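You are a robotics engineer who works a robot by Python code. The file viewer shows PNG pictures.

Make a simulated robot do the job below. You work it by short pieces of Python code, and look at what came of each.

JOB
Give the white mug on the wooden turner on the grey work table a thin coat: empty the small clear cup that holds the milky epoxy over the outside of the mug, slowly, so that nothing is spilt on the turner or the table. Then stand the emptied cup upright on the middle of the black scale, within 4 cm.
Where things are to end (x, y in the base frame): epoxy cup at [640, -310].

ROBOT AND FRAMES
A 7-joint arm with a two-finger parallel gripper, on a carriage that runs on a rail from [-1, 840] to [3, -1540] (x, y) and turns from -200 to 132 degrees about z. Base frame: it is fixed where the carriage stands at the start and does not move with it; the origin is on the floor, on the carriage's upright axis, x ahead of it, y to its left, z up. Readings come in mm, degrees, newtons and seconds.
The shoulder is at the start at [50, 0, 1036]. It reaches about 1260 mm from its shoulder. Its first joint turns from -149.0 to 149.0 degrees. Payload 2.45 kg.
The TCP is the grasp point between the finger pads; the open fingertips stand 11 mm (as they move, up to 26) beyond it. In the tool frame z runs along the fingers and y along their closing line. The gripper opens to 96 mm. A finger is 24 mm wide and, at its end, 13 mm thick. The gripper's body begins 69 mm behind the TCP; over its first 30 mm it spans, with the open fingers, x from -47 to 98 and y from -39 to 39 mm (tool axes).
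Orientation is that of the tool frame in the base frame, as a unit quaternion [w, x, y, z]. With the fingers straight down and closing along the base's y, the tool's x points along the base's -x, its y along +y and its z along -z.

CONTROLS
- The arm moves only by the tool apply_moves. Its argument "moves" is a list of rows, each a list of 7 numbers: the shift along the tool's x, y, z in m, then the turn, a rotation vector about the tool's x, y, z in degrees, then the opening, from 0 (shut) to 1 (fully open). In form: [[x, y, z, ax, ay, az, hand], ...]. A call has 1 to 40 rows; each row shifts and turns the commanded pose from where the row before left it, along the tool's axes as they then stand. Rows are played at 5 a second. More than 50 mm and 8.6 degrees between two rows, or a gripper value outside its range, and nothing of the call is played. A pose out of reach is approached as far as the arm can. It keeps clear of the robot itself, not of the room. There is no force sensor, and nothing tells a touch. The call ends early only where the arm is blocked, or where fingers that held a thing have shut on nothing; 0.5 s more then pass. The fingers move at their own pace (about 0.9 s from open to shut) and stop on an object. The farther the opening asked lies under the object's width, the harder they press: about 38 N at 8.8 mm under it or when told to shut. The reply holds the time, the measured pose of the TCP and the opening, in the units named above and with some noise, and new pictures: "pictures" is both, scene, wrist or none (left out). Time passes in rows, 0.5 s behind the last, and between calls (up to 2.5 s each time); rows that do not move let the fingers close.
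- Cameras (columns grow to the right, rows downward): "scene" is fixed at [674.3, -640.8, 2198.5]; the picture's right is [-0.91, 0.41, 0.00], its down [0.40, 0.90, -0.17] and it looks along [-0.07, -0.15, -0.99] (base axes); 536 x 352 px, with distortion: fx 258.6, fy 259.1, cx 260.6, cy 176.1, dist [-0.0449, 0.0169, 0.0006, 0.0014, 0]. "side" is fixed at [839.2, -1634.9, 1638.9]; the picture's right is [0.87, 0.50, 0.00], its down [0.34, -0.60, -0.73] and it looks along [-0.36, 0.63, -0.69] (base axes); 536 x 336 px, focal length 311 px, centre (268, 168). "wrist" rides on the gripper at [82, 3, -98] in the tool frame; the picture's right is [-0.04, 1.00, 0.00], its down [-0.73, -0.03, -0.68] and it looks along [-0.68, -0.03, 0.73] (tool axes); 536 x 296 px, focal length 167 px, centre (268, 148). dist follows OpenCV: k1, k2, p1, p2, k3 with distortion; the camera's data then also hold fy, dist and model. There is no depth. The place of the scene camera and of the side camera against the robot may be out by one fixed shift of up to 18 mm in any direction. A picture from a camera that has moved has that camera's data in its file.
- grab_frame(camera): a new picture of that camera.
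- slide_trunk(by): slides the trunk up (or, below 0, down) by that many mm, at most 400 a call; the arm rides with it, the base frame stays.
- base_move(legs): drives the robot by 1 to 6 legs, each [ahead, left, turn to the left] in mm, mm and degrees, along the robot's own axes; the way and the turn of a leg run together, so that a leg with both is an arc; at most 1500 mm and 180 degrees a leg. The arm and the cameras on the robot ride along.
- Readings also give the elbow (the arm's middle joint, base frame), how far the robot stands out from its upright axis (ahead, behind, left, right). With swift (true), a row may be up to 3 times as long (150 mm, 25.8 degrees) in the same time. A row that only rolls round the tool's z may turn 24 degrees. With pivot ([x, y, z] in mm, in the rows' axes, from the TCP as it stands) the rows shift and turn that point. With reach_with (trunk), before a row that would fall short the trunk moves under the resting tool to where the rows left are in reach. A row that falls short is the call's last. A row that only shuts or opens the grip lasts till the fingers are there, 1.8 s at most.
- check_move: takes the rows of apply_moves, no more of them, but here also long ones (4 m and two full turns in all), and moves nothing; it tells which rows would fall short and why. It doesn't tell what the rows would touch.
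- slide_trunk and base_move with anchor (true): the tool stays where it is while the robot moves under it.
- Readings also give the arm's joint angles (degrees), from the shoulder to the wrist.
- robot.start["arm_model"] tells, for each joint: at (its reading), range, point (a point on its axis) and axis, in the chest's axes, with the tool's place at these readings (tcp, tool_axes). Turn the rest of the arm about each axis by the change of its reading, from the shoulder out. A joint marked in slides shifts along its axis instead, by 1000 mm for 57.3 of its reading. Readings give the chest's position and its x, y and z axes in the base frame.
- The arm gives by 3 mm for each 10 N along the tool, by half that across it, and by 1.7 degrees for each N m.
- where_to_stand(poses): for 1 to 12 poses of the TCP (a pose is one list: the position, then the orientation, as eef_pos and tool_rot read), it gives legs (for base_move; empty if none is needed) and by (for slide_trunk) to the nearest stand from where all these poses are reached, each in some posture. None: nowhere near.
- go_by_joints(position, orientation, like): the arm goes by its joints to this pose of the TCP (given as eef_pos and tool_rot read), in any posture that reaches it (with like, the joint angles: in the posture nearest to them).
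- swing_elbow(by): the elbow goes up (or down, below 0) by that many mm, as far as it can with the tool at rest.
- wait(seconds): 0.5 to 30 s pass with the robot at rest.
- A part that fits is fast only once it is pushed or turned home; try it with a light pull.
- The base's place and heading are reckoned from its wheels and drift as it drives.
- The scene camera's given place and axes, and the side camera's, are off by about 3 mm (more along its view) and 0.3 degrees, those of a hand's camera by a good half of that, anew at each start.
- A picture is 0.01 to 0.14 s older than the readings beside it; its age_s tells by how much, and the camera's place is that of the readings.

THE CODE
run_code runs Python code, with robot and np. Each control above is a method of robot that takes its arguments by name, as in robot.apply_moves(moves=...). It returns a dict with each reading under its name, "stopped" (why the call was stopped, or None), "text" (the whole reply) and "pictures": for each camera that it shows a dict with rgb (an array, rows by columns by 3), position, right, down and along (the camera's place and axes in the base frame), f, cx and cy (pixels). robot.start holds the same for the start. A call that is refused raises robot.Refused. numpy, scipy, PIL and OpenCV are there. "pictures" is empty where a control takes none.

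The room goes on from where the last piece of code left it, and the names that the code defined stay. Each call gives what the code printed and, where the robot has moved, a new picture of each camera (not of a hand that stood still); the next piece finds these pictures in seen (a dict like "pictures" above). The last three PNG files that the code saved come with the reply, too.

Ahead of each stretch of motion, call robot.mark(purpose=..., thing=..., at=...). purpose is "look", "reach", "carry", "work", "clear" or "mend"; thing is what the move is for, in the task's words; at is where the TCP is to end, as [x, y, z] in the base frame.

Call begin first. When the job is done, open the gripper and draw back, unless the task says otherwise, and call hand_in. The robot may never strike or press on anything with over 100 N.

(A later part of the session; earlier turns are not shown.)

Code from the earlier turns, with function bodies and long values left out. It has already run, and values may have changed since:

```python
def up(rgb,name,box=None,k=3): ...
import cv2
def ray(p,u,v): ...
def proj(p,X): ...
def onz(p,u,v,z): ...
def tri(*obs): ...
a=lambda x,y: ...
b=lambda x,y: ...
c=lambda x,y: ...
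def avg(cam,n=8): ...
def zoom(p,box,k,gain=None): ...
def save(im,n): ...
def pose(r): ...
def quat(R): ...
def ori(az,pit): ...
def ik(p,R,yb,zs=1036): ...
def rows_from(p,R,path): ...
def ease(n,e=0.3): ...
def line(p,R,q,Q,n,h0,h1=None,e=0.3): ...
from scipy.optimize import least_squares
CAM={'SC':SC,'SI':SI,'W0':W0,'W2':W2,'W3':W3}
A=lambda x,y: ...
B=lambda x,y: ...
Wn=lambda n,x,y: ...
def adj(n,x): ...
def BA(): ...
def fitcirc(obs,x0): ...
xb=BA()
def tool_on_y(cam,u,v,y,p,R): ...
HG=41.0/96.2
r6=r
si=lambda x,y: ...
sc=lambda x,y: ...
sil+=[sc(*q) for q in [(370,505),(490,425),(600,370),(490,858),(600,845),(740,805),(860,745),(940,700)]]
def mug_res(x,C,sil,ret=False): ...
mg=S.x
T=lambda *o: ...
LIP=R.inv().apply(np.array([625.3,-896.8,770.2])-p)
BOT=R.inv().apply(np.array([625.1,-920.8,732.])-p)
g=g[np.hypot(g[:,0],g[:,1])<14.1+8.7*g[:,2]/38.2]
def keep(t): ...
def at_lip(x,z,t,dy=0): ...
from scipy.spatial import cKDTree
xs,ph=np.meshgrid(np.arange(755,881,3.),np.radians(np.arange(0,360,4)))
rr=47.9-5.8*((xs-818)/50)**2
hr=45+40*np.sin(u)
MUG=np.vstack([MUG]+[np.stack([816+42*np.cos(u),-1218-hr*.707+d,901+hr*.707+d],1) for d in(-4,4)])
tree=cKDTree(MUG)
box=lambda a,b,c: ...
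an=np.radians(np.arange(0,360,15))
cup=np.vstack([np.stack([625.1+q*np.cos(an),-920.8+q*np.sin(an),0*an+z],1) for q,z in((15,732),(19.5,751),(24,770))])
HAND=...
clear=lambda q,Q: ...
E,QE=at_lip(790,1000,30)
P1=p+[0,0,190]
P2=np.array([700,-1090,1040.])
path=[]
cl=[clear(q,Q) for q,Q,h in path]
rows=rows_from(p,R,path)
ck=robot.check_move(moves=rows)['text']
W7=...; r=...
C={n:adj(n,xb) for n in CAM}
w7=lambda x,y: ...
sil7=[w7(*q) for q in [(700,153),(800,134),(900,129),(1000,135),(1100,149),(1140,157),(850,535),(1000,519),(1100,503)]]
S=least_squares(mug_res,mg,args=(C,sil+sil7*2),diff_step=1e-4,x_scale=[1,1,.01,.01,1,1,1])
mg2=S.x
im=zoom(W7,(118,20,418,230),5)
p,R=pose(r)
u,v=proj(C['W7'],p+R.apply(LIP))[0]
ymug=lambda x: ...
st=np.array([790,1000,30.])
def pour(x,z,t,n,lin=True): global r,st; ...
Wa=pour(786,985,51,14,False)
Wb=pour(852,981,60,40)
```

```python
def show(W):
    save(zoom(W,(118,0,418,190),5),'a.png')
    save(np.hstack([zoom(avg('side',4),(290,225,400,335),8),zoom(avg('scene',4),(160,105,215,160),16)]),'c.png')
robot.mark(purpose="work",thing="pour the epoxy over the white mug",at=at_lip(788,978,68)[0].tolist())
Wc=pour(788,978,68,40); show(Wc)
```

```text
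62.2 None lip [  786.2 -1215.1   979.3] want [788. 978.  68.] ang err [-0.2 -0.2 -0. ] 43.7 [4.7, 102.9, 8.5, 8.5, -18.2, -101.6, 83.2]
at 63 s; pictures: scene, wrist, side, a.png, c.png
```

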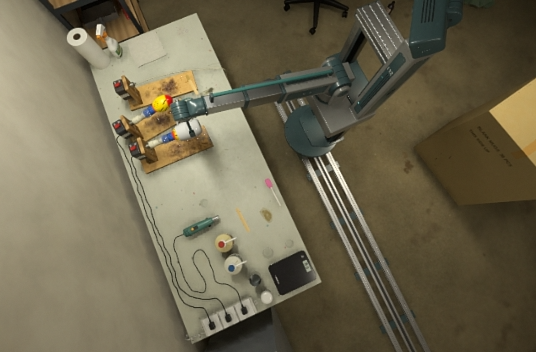

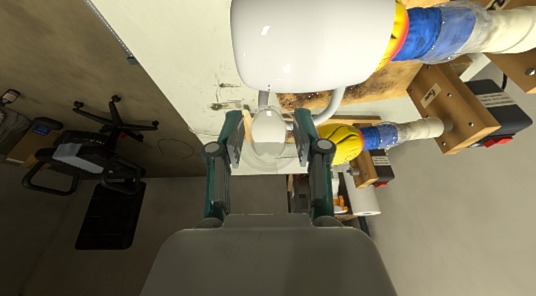

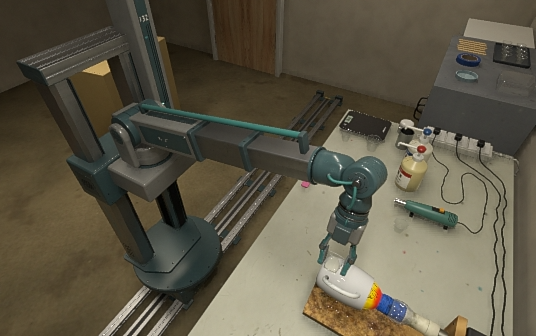

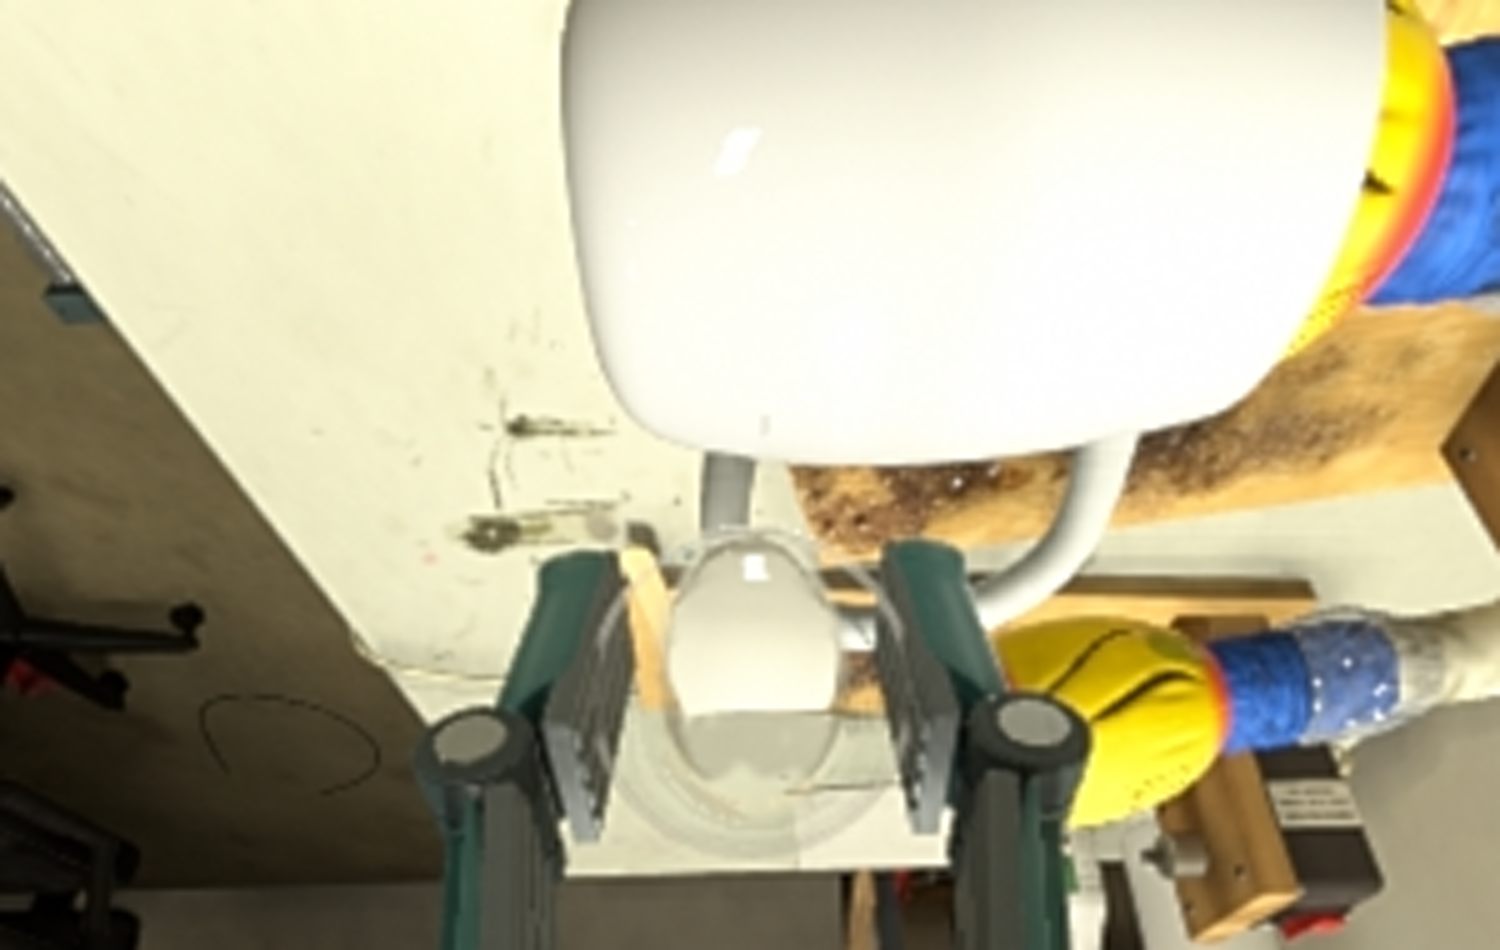

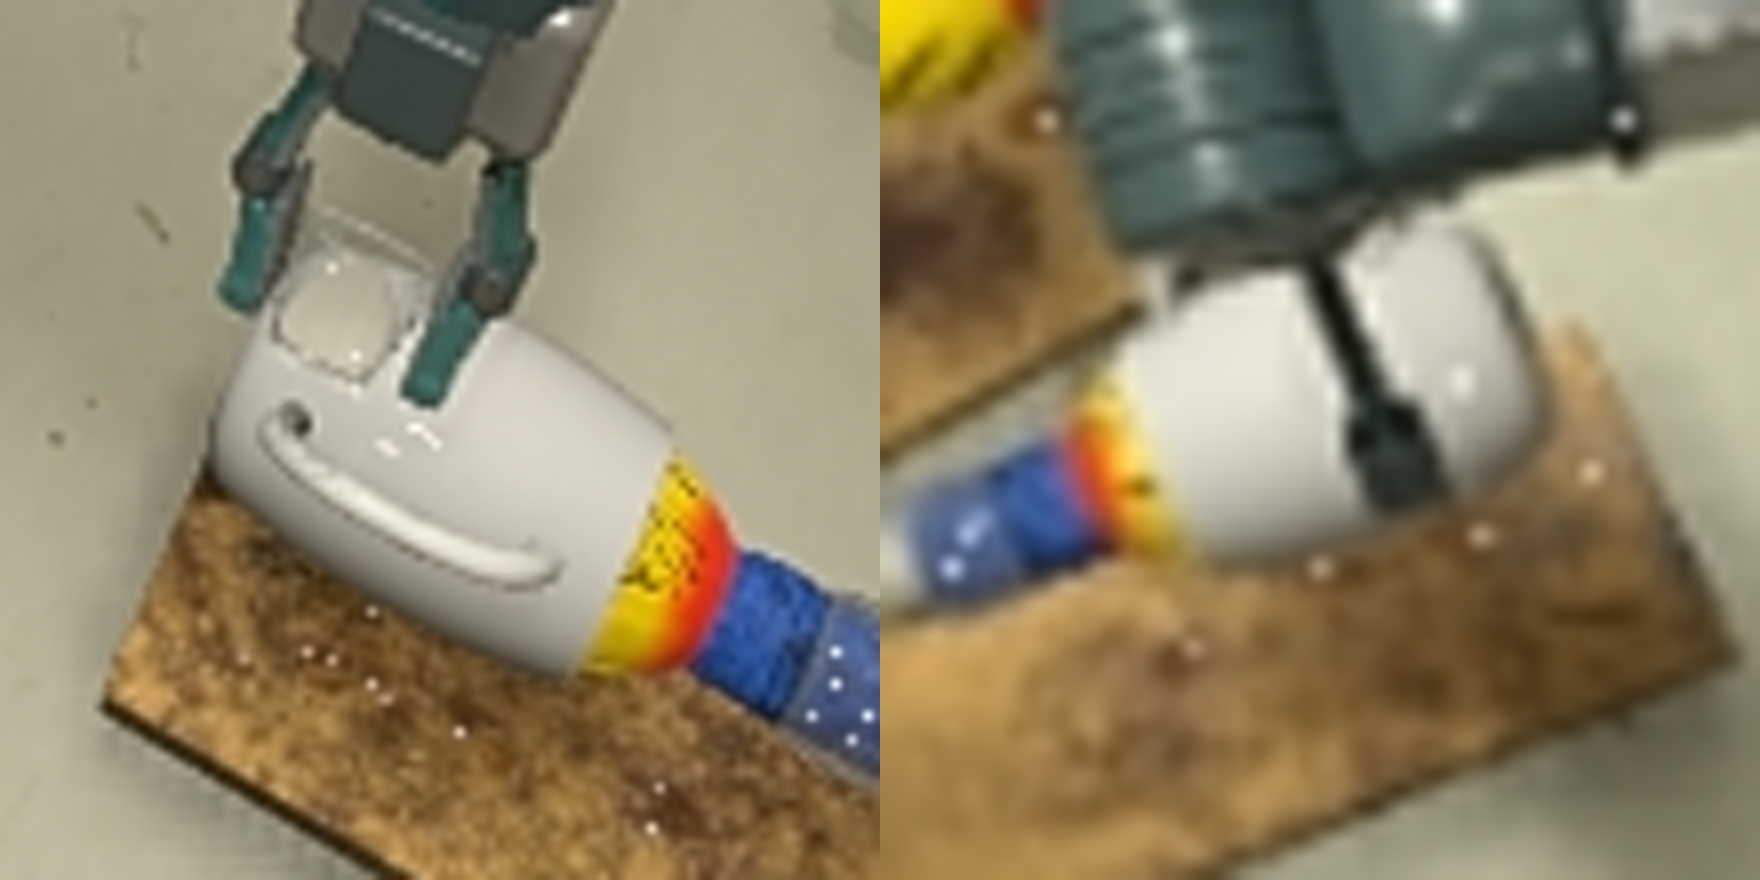

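```python
robot.mark(purpose="work",thing="pour the epoxy over the white mug",at=at_lip(790,975,80)[0].tolist())
Wd=pour(852,976,74,40); save(zoom(Wd,(118,0,418,190),5),'b.png')
We=pour(790,975,80,40); show(We)
```

```text
70.8 None lip [  849.8 -1217.    975.5] want [852. 976.  74.] ang err [-0.1 -0.1 -0.2] 43.7 [2.8, 101.2, 10.2, 10.2, -24.3, -99.9, 84.5]
79.6 None lip [  789.1 -1217.9   974.1] want [790. 975.  80.] ang err [-0.2 -0.2  0.1] 43.7 [1.4, 101.4, 8.5, 8.5, -30.4, -100.3, 84.5]
at 80 s; pictures: scene, wrist, side, b.png, a.png, c.png
```

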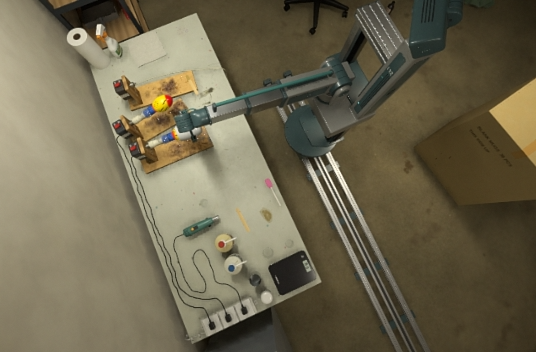

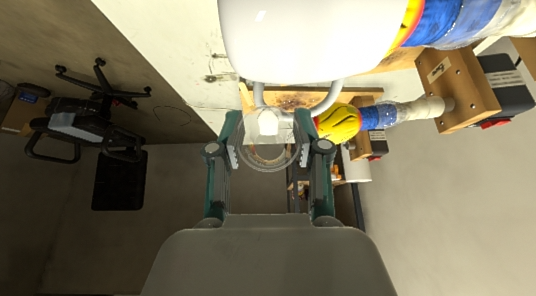

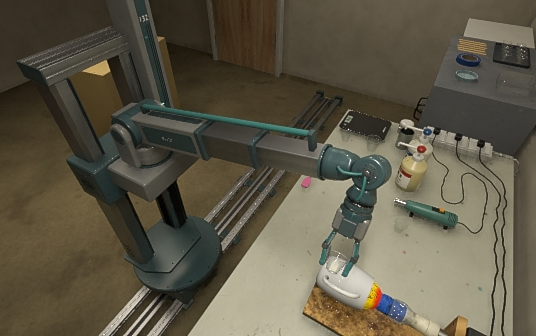

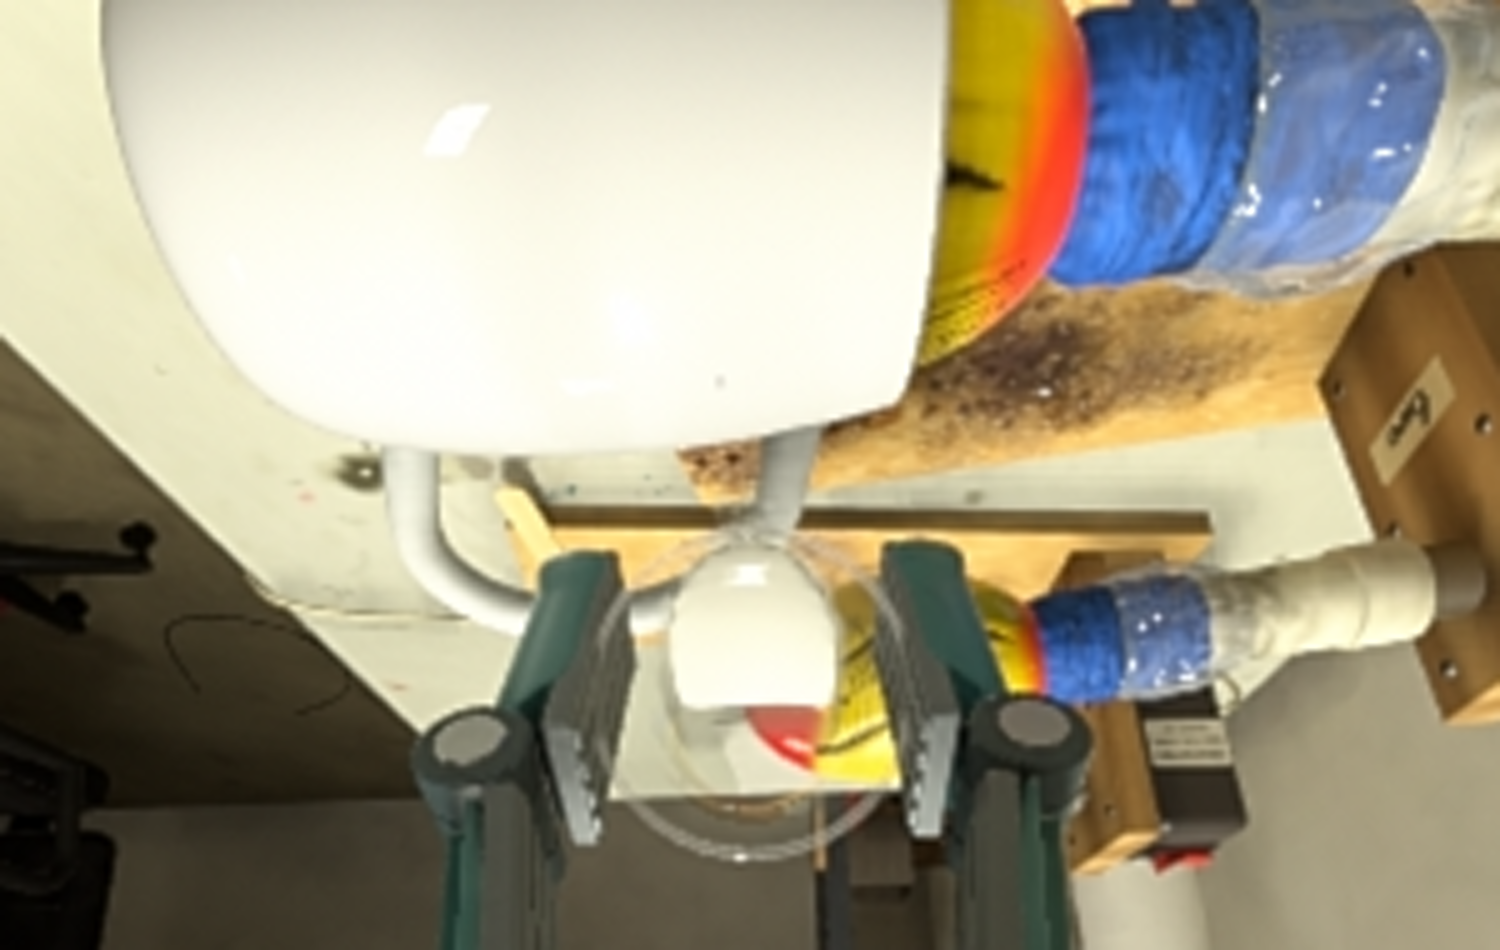

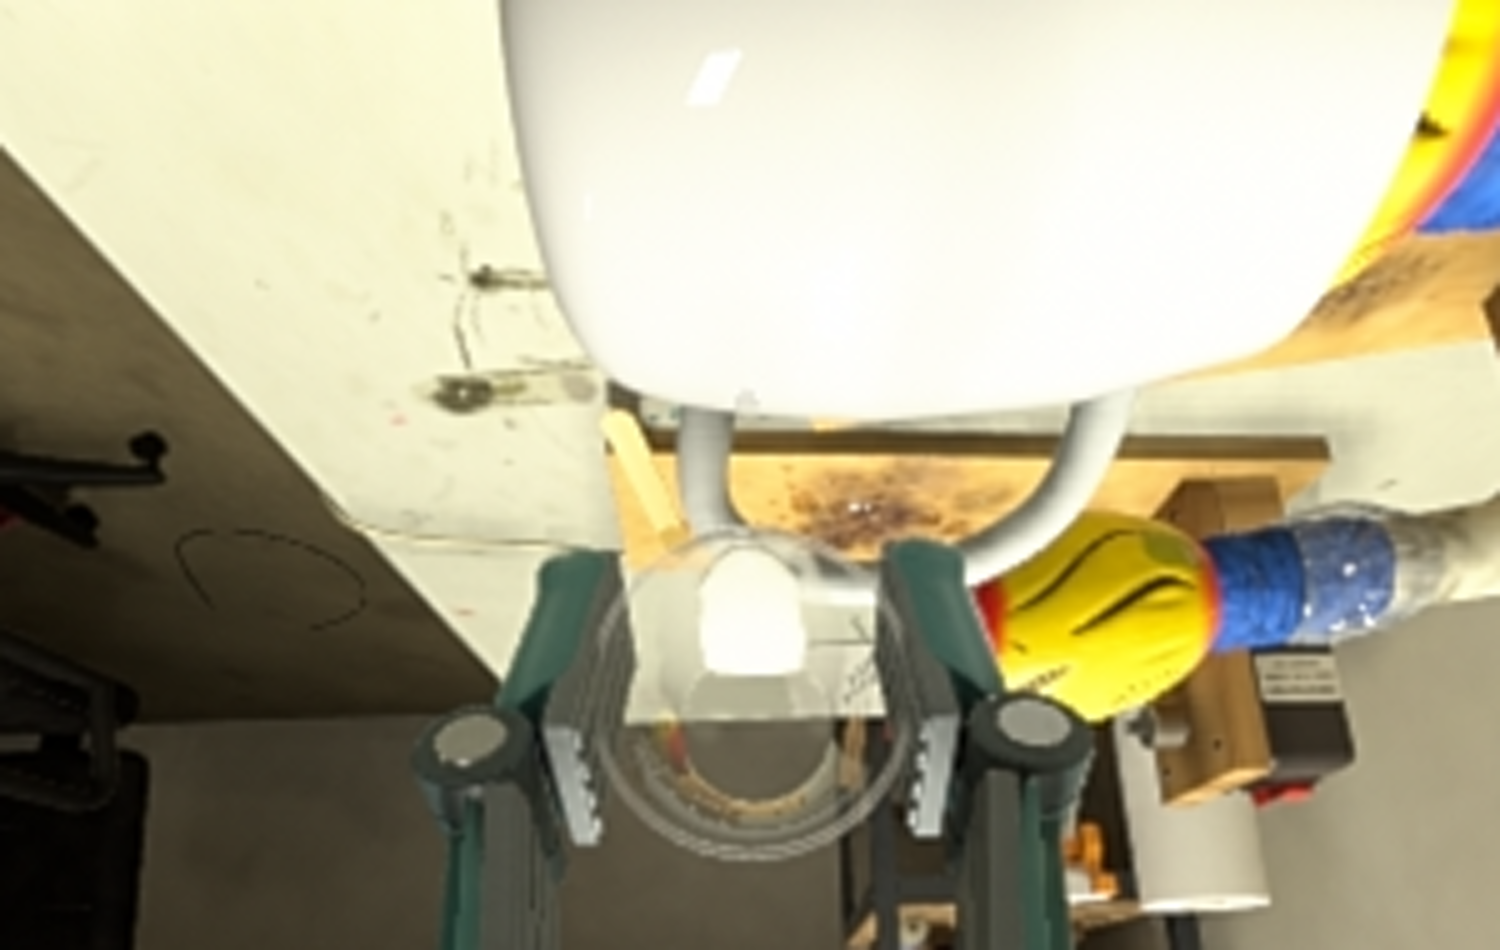

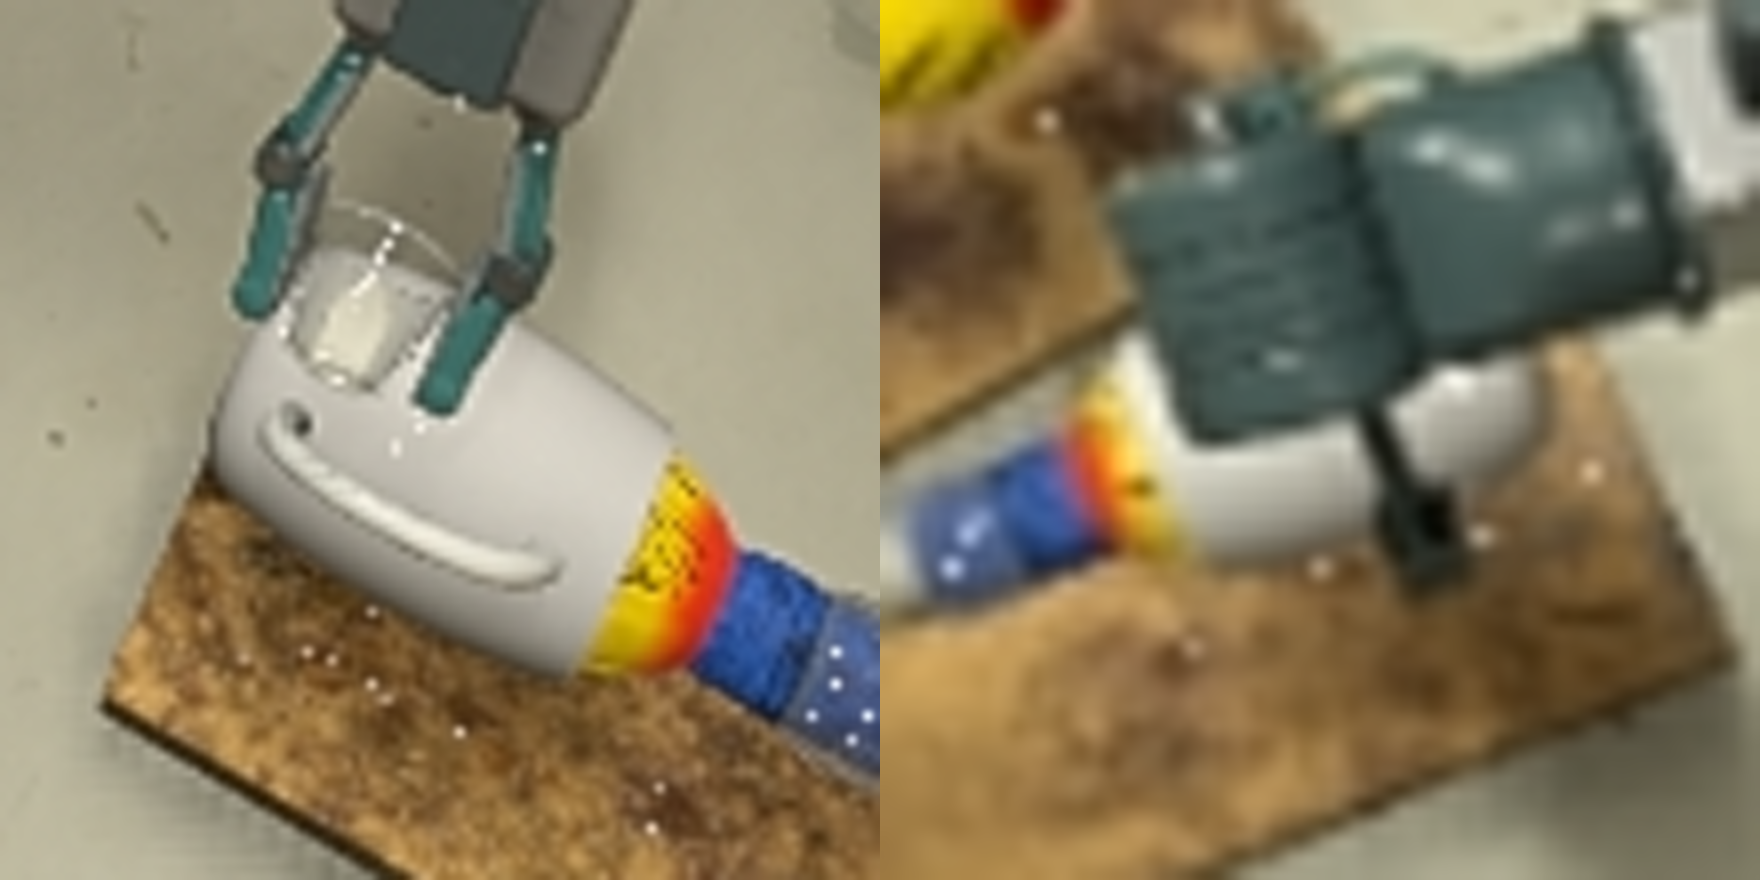

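```python
robot.mark(purpose="work",thing="pour the epoxy over the white mug",at=at_lip(820,974,118)[0].tolist())
Wf=pour(848,974,94,40); save(zoom(Wf,(118,0,418,190),5),'b.png')
Wg=pour(820,974,118,30); show(Wg)
```

```text
88.7 None lip [  847.7 -1218.5   972.5] want [848. 974.  94.] ang err [-0.1  0.  -0.1] 43.7 [-2.1, 98.4, 10.0, 10.0, -44.5, -98.8, 87.0]
95.7 None lip [  818.8 -1220.2   971.7] want [820. 974. 118.] ang err [-0.2 -0.2  0.1] 43.7 [-6.6, 93.3, 9.2, 9.2, -68.0, -99.3, 90.1]
at 96 s; pictures: scene, wrist, side, b.png, a.png, c.png
```

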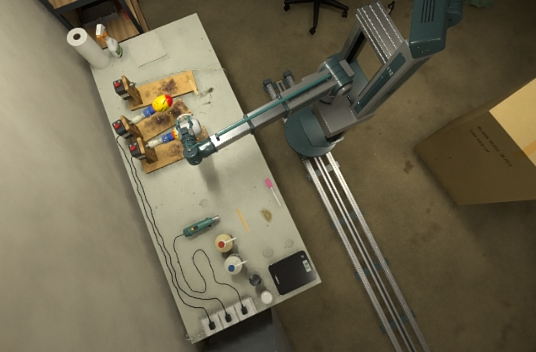

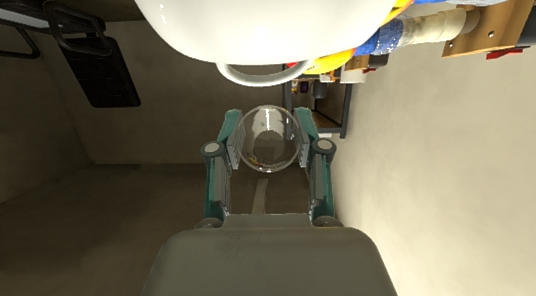

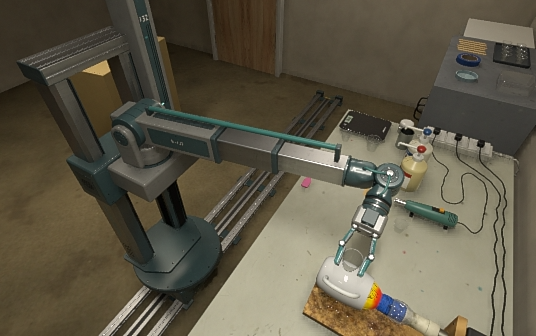

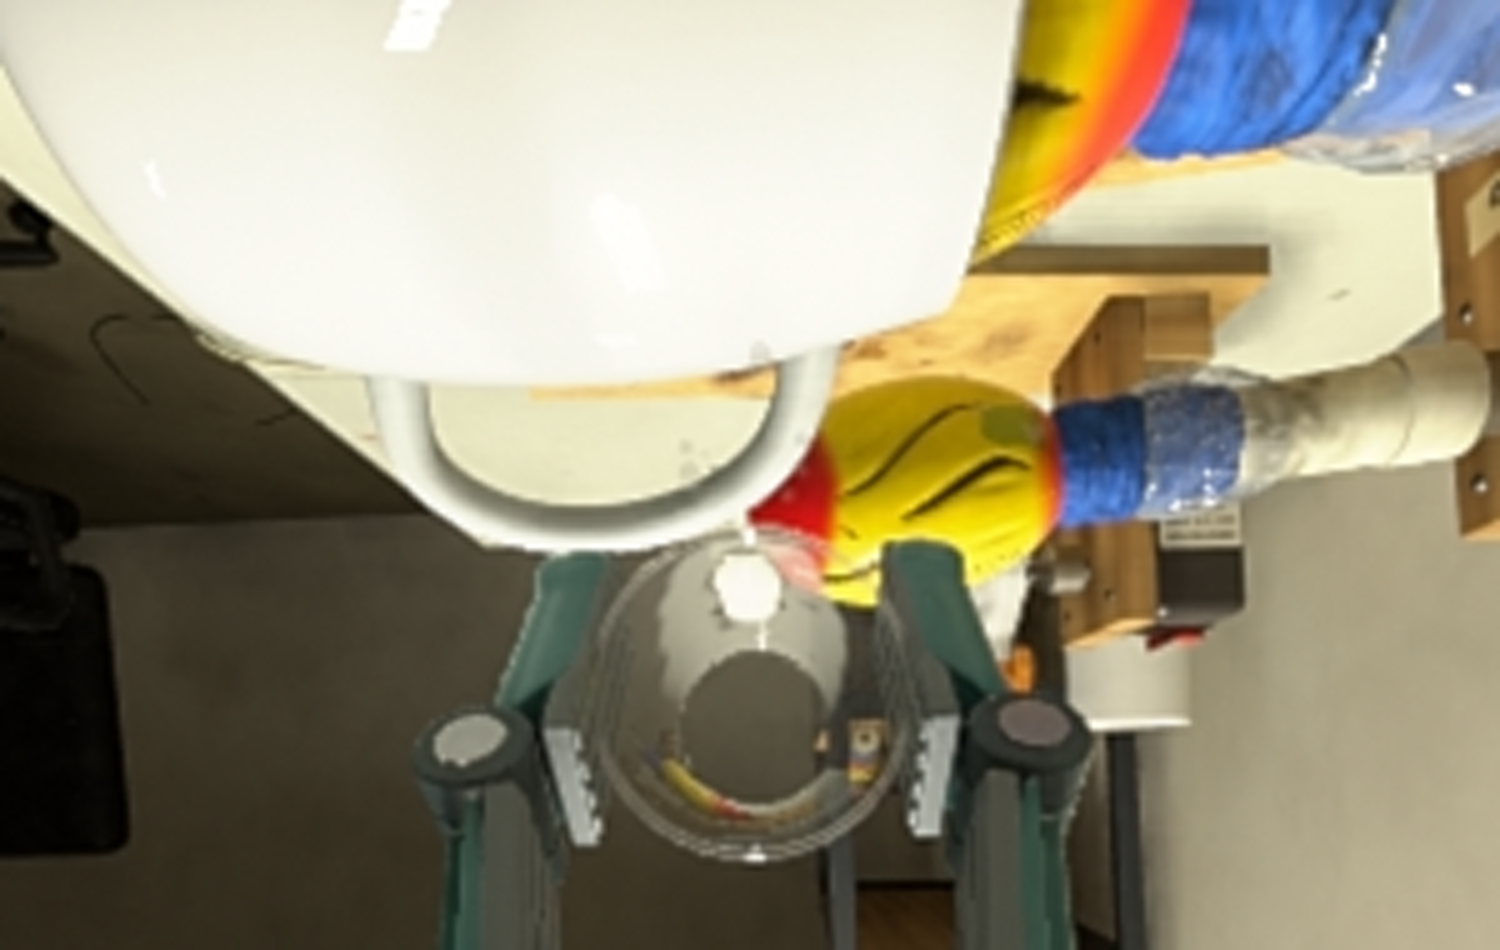

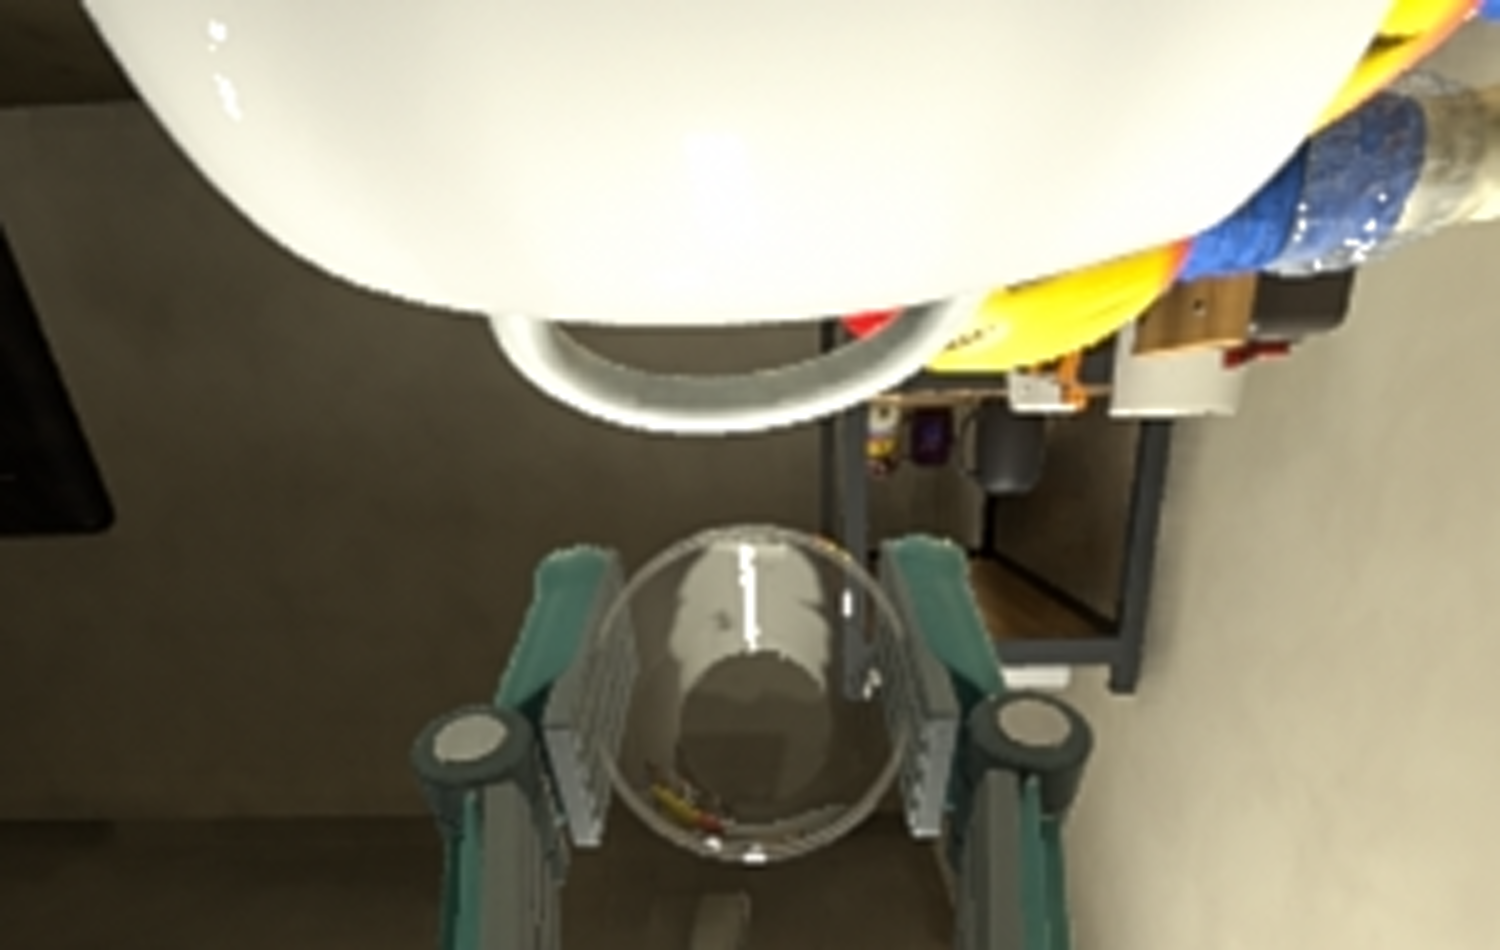

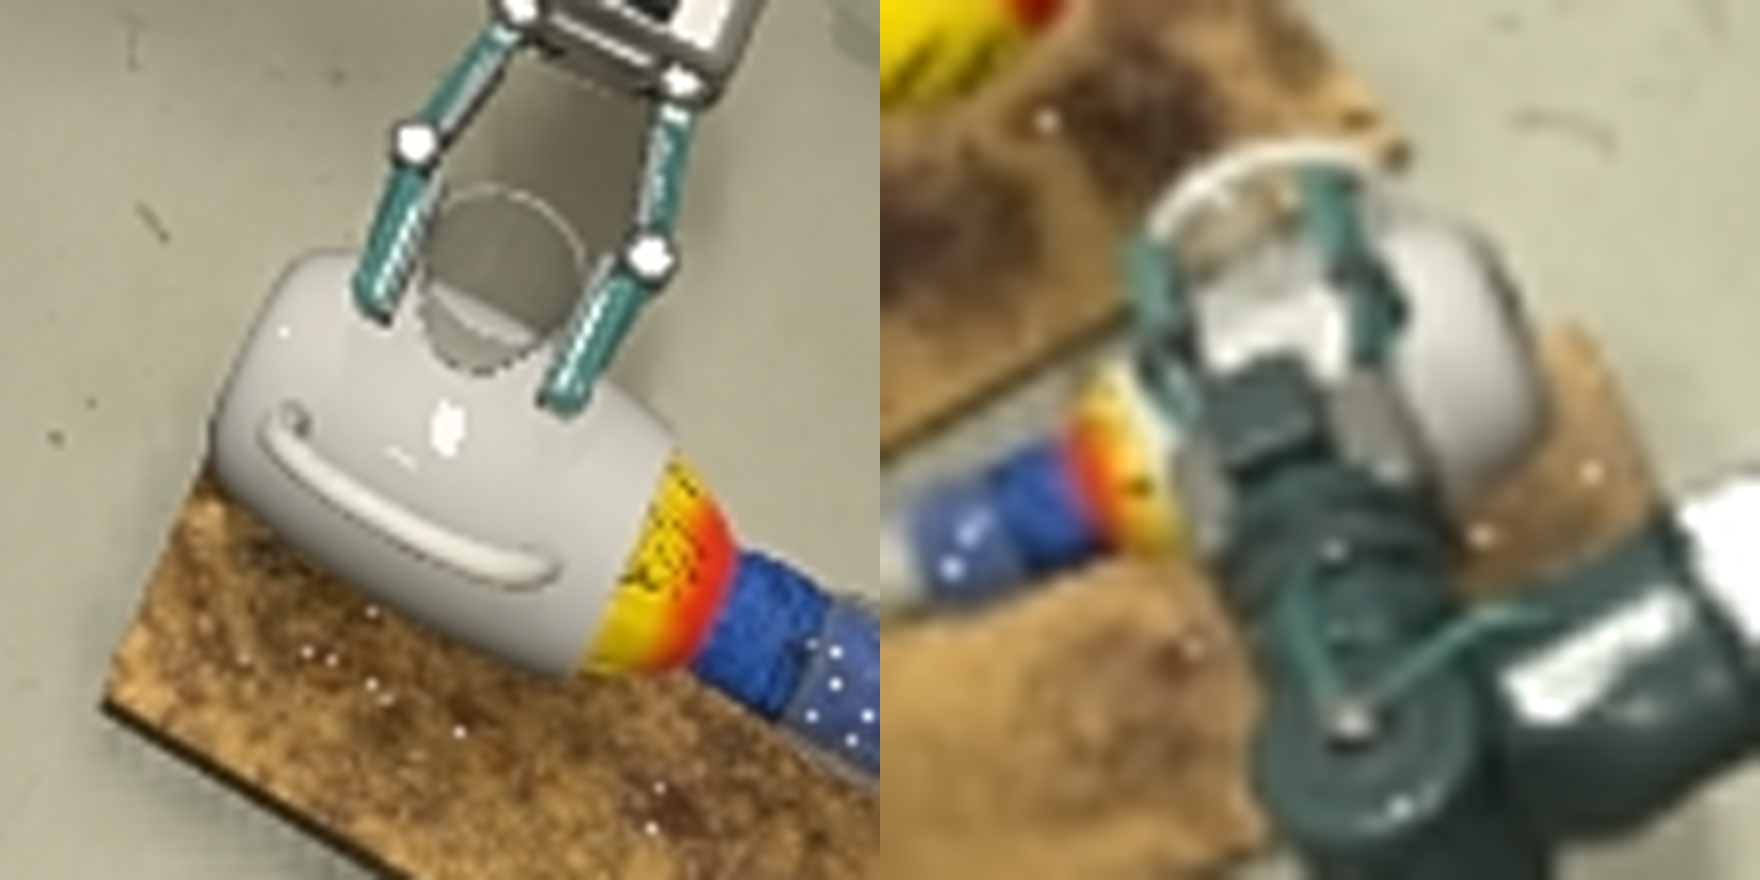

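```python
r=robot.wait(seconds=5); Wh=avg('wrist')
save(np.hstack([zoom(Wg,(218,55,318,185),7),zoom(Wh,(218,55,318,185),7)]),'a.png')
C={n:adj(n,xb) for n in CAM}
T=lambda *o:tri(*[(C[n],u,v) for n,u,v in o])
s1=lambda x,y:('SI',330+x/10,100+y/10); s2=lambda x,y:('SC',250+(x-800)/10,228+y/10)
print('logo',T(s1(543,296),s2(1072,515)),'disp',T(s1(188,192),s2(1368,380)),'button',T(s1(150,243),s2(1325,287)))
cs=np.array([onz(C['SC'],*s2(*q)[1:],748) for q in [(972,385),(1335,212),(1475,508),(1105,685)]]); print(cs.round(0),cs.mean(0))
print('big cup rim',T(s1(438,395),s2(980,245)),'small',T(s1(152,310),s2(1193,155)))
print('big cup foot',onz(C['SI'],*s1(415,485)[1:],732),'small foot',onz(C['SI'],*s1(155,392)[1:],732))
print('pump spouts',T(A(703,953),B(815,265)),T(A(745,1046),B(850,182)))
```

```text
logo (array([ 714.3, -314.6,  750.8]), [1.0, 1.0]) disp (array([ 539.2, -311.2,  747.9]), [0.0, 0.0]) button (array([ 539. , -365. ,  749.9]), [0.5, 0.5])
[[ 734. -397.  748.]
 [ 517. -398.  748.]
 [ 516. -228.  748.]
 [ 734. -229.  748.]] [ 625.25613261 -312.83315934  748.        ]
big cup rim (array([ 699.7, -466.3,  788.5]), [0.4, 0.4]) small (array([ 573. , -462.1,  783.6]), [4.2, 4.2])
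big cup foot [ 700.61090698 -458.50611245  732.        ] small foot [ 575.57390445 -452.25759924  732.        ]
pump spouts (array([ 809.2, -606.1,  909.3]), [2.5, 2.5]) (array([ 807.6, -485.7,  908.9]), [1.6, 1.6])
at 101 s; pictures: scene, wrist, side, a.png
```

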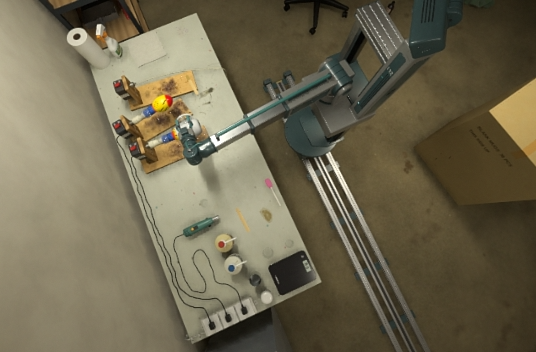

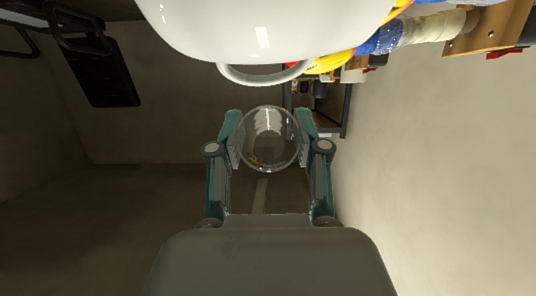

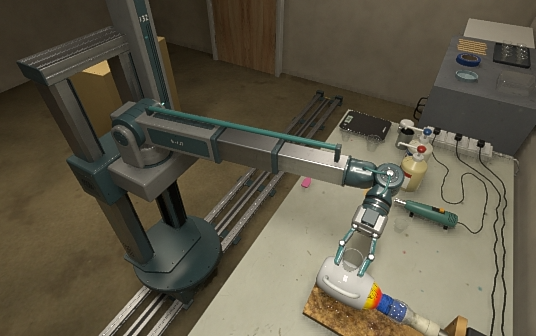

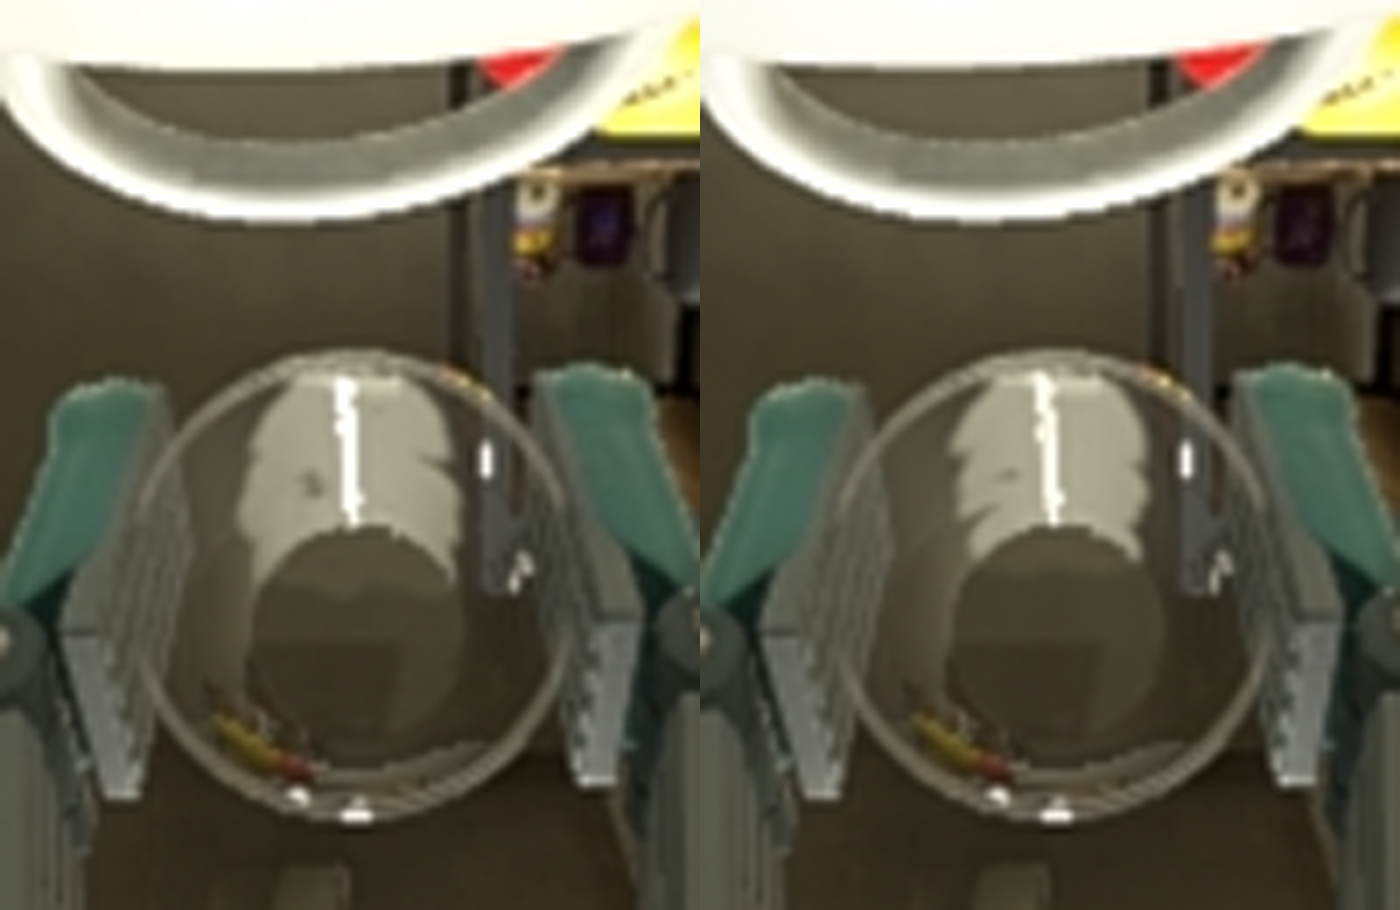

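```python
p,R=pose(r)
Qs=ori(90,40); Ts=np.array([636,-311,749.])-Qs.apply(BOT); print(Ts)
path=[]
n1=13
for k in np.arange(1,n1+1)/n1:
    e=k*k*(2-k)   # starts gently, keeps turning
    path.append((*at_lip(819,972+(1012-972)*e**2,118-88*e,-2*(1-e)),HG))
p0=path[-1][0]; P1=p0+[-40,150,60]; P2=np.array([636,-400,980.]); E=Ts+[0,0,35]
n2=40; tt=(np.arange(n2)+.5)/n2; v=np.minimum(1,np.minimum(.3+tt/.3,(1-tt)/.35)); ts=np.cumsum(v)/v.sum()
n2=27; ts=np.interp(np.arange(1,n2+1)/n2,np.arange(41)/40,np.r_[0,ts])
u=np.linspace(0,1,400)[:,None]; cv=(1-u)**3*p0+3*u*(1-u)**2*P1+3*u*u*(1-u)*P2+u**3*E; L=np.r_[0,np.cumsum(np.linalg.norm(np.diff(cv,axis=0),axis=1))]
for i,t in enumerate(ts):
    q=np.array([np.interp(t*L[-1],L,cv[:,j]) for j in range(3)]); k=min(1,(i+1)/9)
    path.append((q,ori(88.5+1.5*t,40+30*(1-k)**2),HG))
rows=rows_from(p,R,path); ra=np.array(rows)
mxp,mxr=np.linalg.norm(ra[:,:3],axis=1).max(),np.linalg.norm(ra[:,3:6],axis=1).max()
cl=[float(clear(q,Q)) for q,Q,h in path]; print(mxp,mxr,min(cl),len(rows))
print(np.array([np.r_[q,ik(q,Q,-1111)] for q,Q,h in path[::3]]).round(0))
```

```text
[ 636.29499986 -312.85800267  777.20196449]
0.04938744460058556 9.012289485662258 22.1 40
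[[  819. -1217.  1000.    -7.    94.   781.   -67.   -99.    90.]
 [  819. -1223.  1001.    -5.    97.   781.   -54.   -99.    88.]
 [  818. -1233.  1003.     1.   101.   787.   -31.  -100.    85.]
 [  818. -1241.  1008.     8.   104.   800.    -4.  -103.    82.]
 [  818. -1245.  1016.    15.   103.   815.    20.  -107.    82.]
 [  801. -1176.  1031.    15.   102.   791.    38.  -108.    87.]
 [  774. -1053.  1034.     8.   101.   742.    48.  -103.    94.]
 [  743.  -909.  1023.    -3.   100.   703.    50.   -94.   100.]
 [  714.  -765.  1001.   -15.    99.   694.    48.   -84.   107.]
 [  686.  -623.   971.   -27.    96.   716.    45.   -73.   113.]
 [  661.  -484.   927.   -37.    92.   765.    43.   -64.   118.]
 [  644.  -380.   877.   -44.    89.   820.    41.   -57.   120.]
 [  637.  -326.   832.   -46.    86.   855.    41.   -53.   121.]
 [  636.  -313.   812.   -47.    84.   866.    42.   -52.   120.]]
at 101 s; pictures: none, as the robot has not moved
```

```python
path=[]
for k in np.arange(1,n1+1)/n1:
    e=k*k*(2-k); path.append((*at_lip(819,972+(1012-972)*e**2,118-82*e,-2*(1-e)),HG))
p0=path[-1][0]; P1=p0+[-40,150,60]
cv=(1-u)**3*p0+3*u*(1-u)**2*P1+3*u*u*(1-u)*P2+u**3*E; L=np.r_[0,np.cumsum(np.linalg.norm(np.diff(cv,axis=0),axis=1))]
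for i,t in enumerate(ts):
    q=np.array([np.interp(t*L[-1],L,cv[:,j]) for j in range(3)]); k=min(1,(i+1)/10)
    path.append((q,ori(88.5+1.5*t,40+36*(1-k)**2),HG))
rows=rows_from(p,R,path); ra=np.array(rows)
mxp,mxr=np.linalg.norm(ra[:,:3],axis=1).max(),np.linalg.norm(ra[:,3:6],axis=1).max()
cl=min(float(clear(q,Q)) for q,Q,h in path); ck=robot.check_move(moves=rows)['text']; print(mxp,mxr,cl,ck)
if mxp<.05 and mxr<8.6 and cl>15 and 'every row' in ck:
    robot.mark(purpose="carry",thing="emptied epoxy cup to the black scale",at=Ts.tolist())
    r=robot.apply_moves(moves=rows); print(r['text'])
    W8=avg('wrist');SI8=avg('side');SC8=avg('scene'); r8=r; CAM['W8']=W8
    save(zoom(W8,(0,0,536,296),3),'a.png'); save(zoom(SI8,(310,70,430,180),8),'b.png')
```

```text
0.04938740553846589 8.39781520254893 23.3 every row is in reach
clock: 109.2
eef_pos: [635.6, -311.7, 810.3]
tool_rot: [-0.298, 0.642, 0.641, 0.298]
grip_width: 43.7
joint angles: [-47.0, 84.3, 11.6, 11.6, 41.5, -51.6, 120.4]
elbow: [570.2, -549.9, 960.6]
joints allow a turn about the tool's z of: [50.0, -290.0]
trunk travel left (down, up): [-541.0, 169.0]
robot x, y, heading: [-0.4, -1111.9, 0.2]
stands out: [689.0, 218.0, 2161.0, 639.0]
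chest position: [1.6, -1110.9, 1037.0]
chest axes: [[1.0, 0.0051, 0.0], [-0.0051, 1.0, 0.0], [0.0, 0.0, 1.0]]
at 109 s; pictures: scene, wrist, side, a.png, b.png
```

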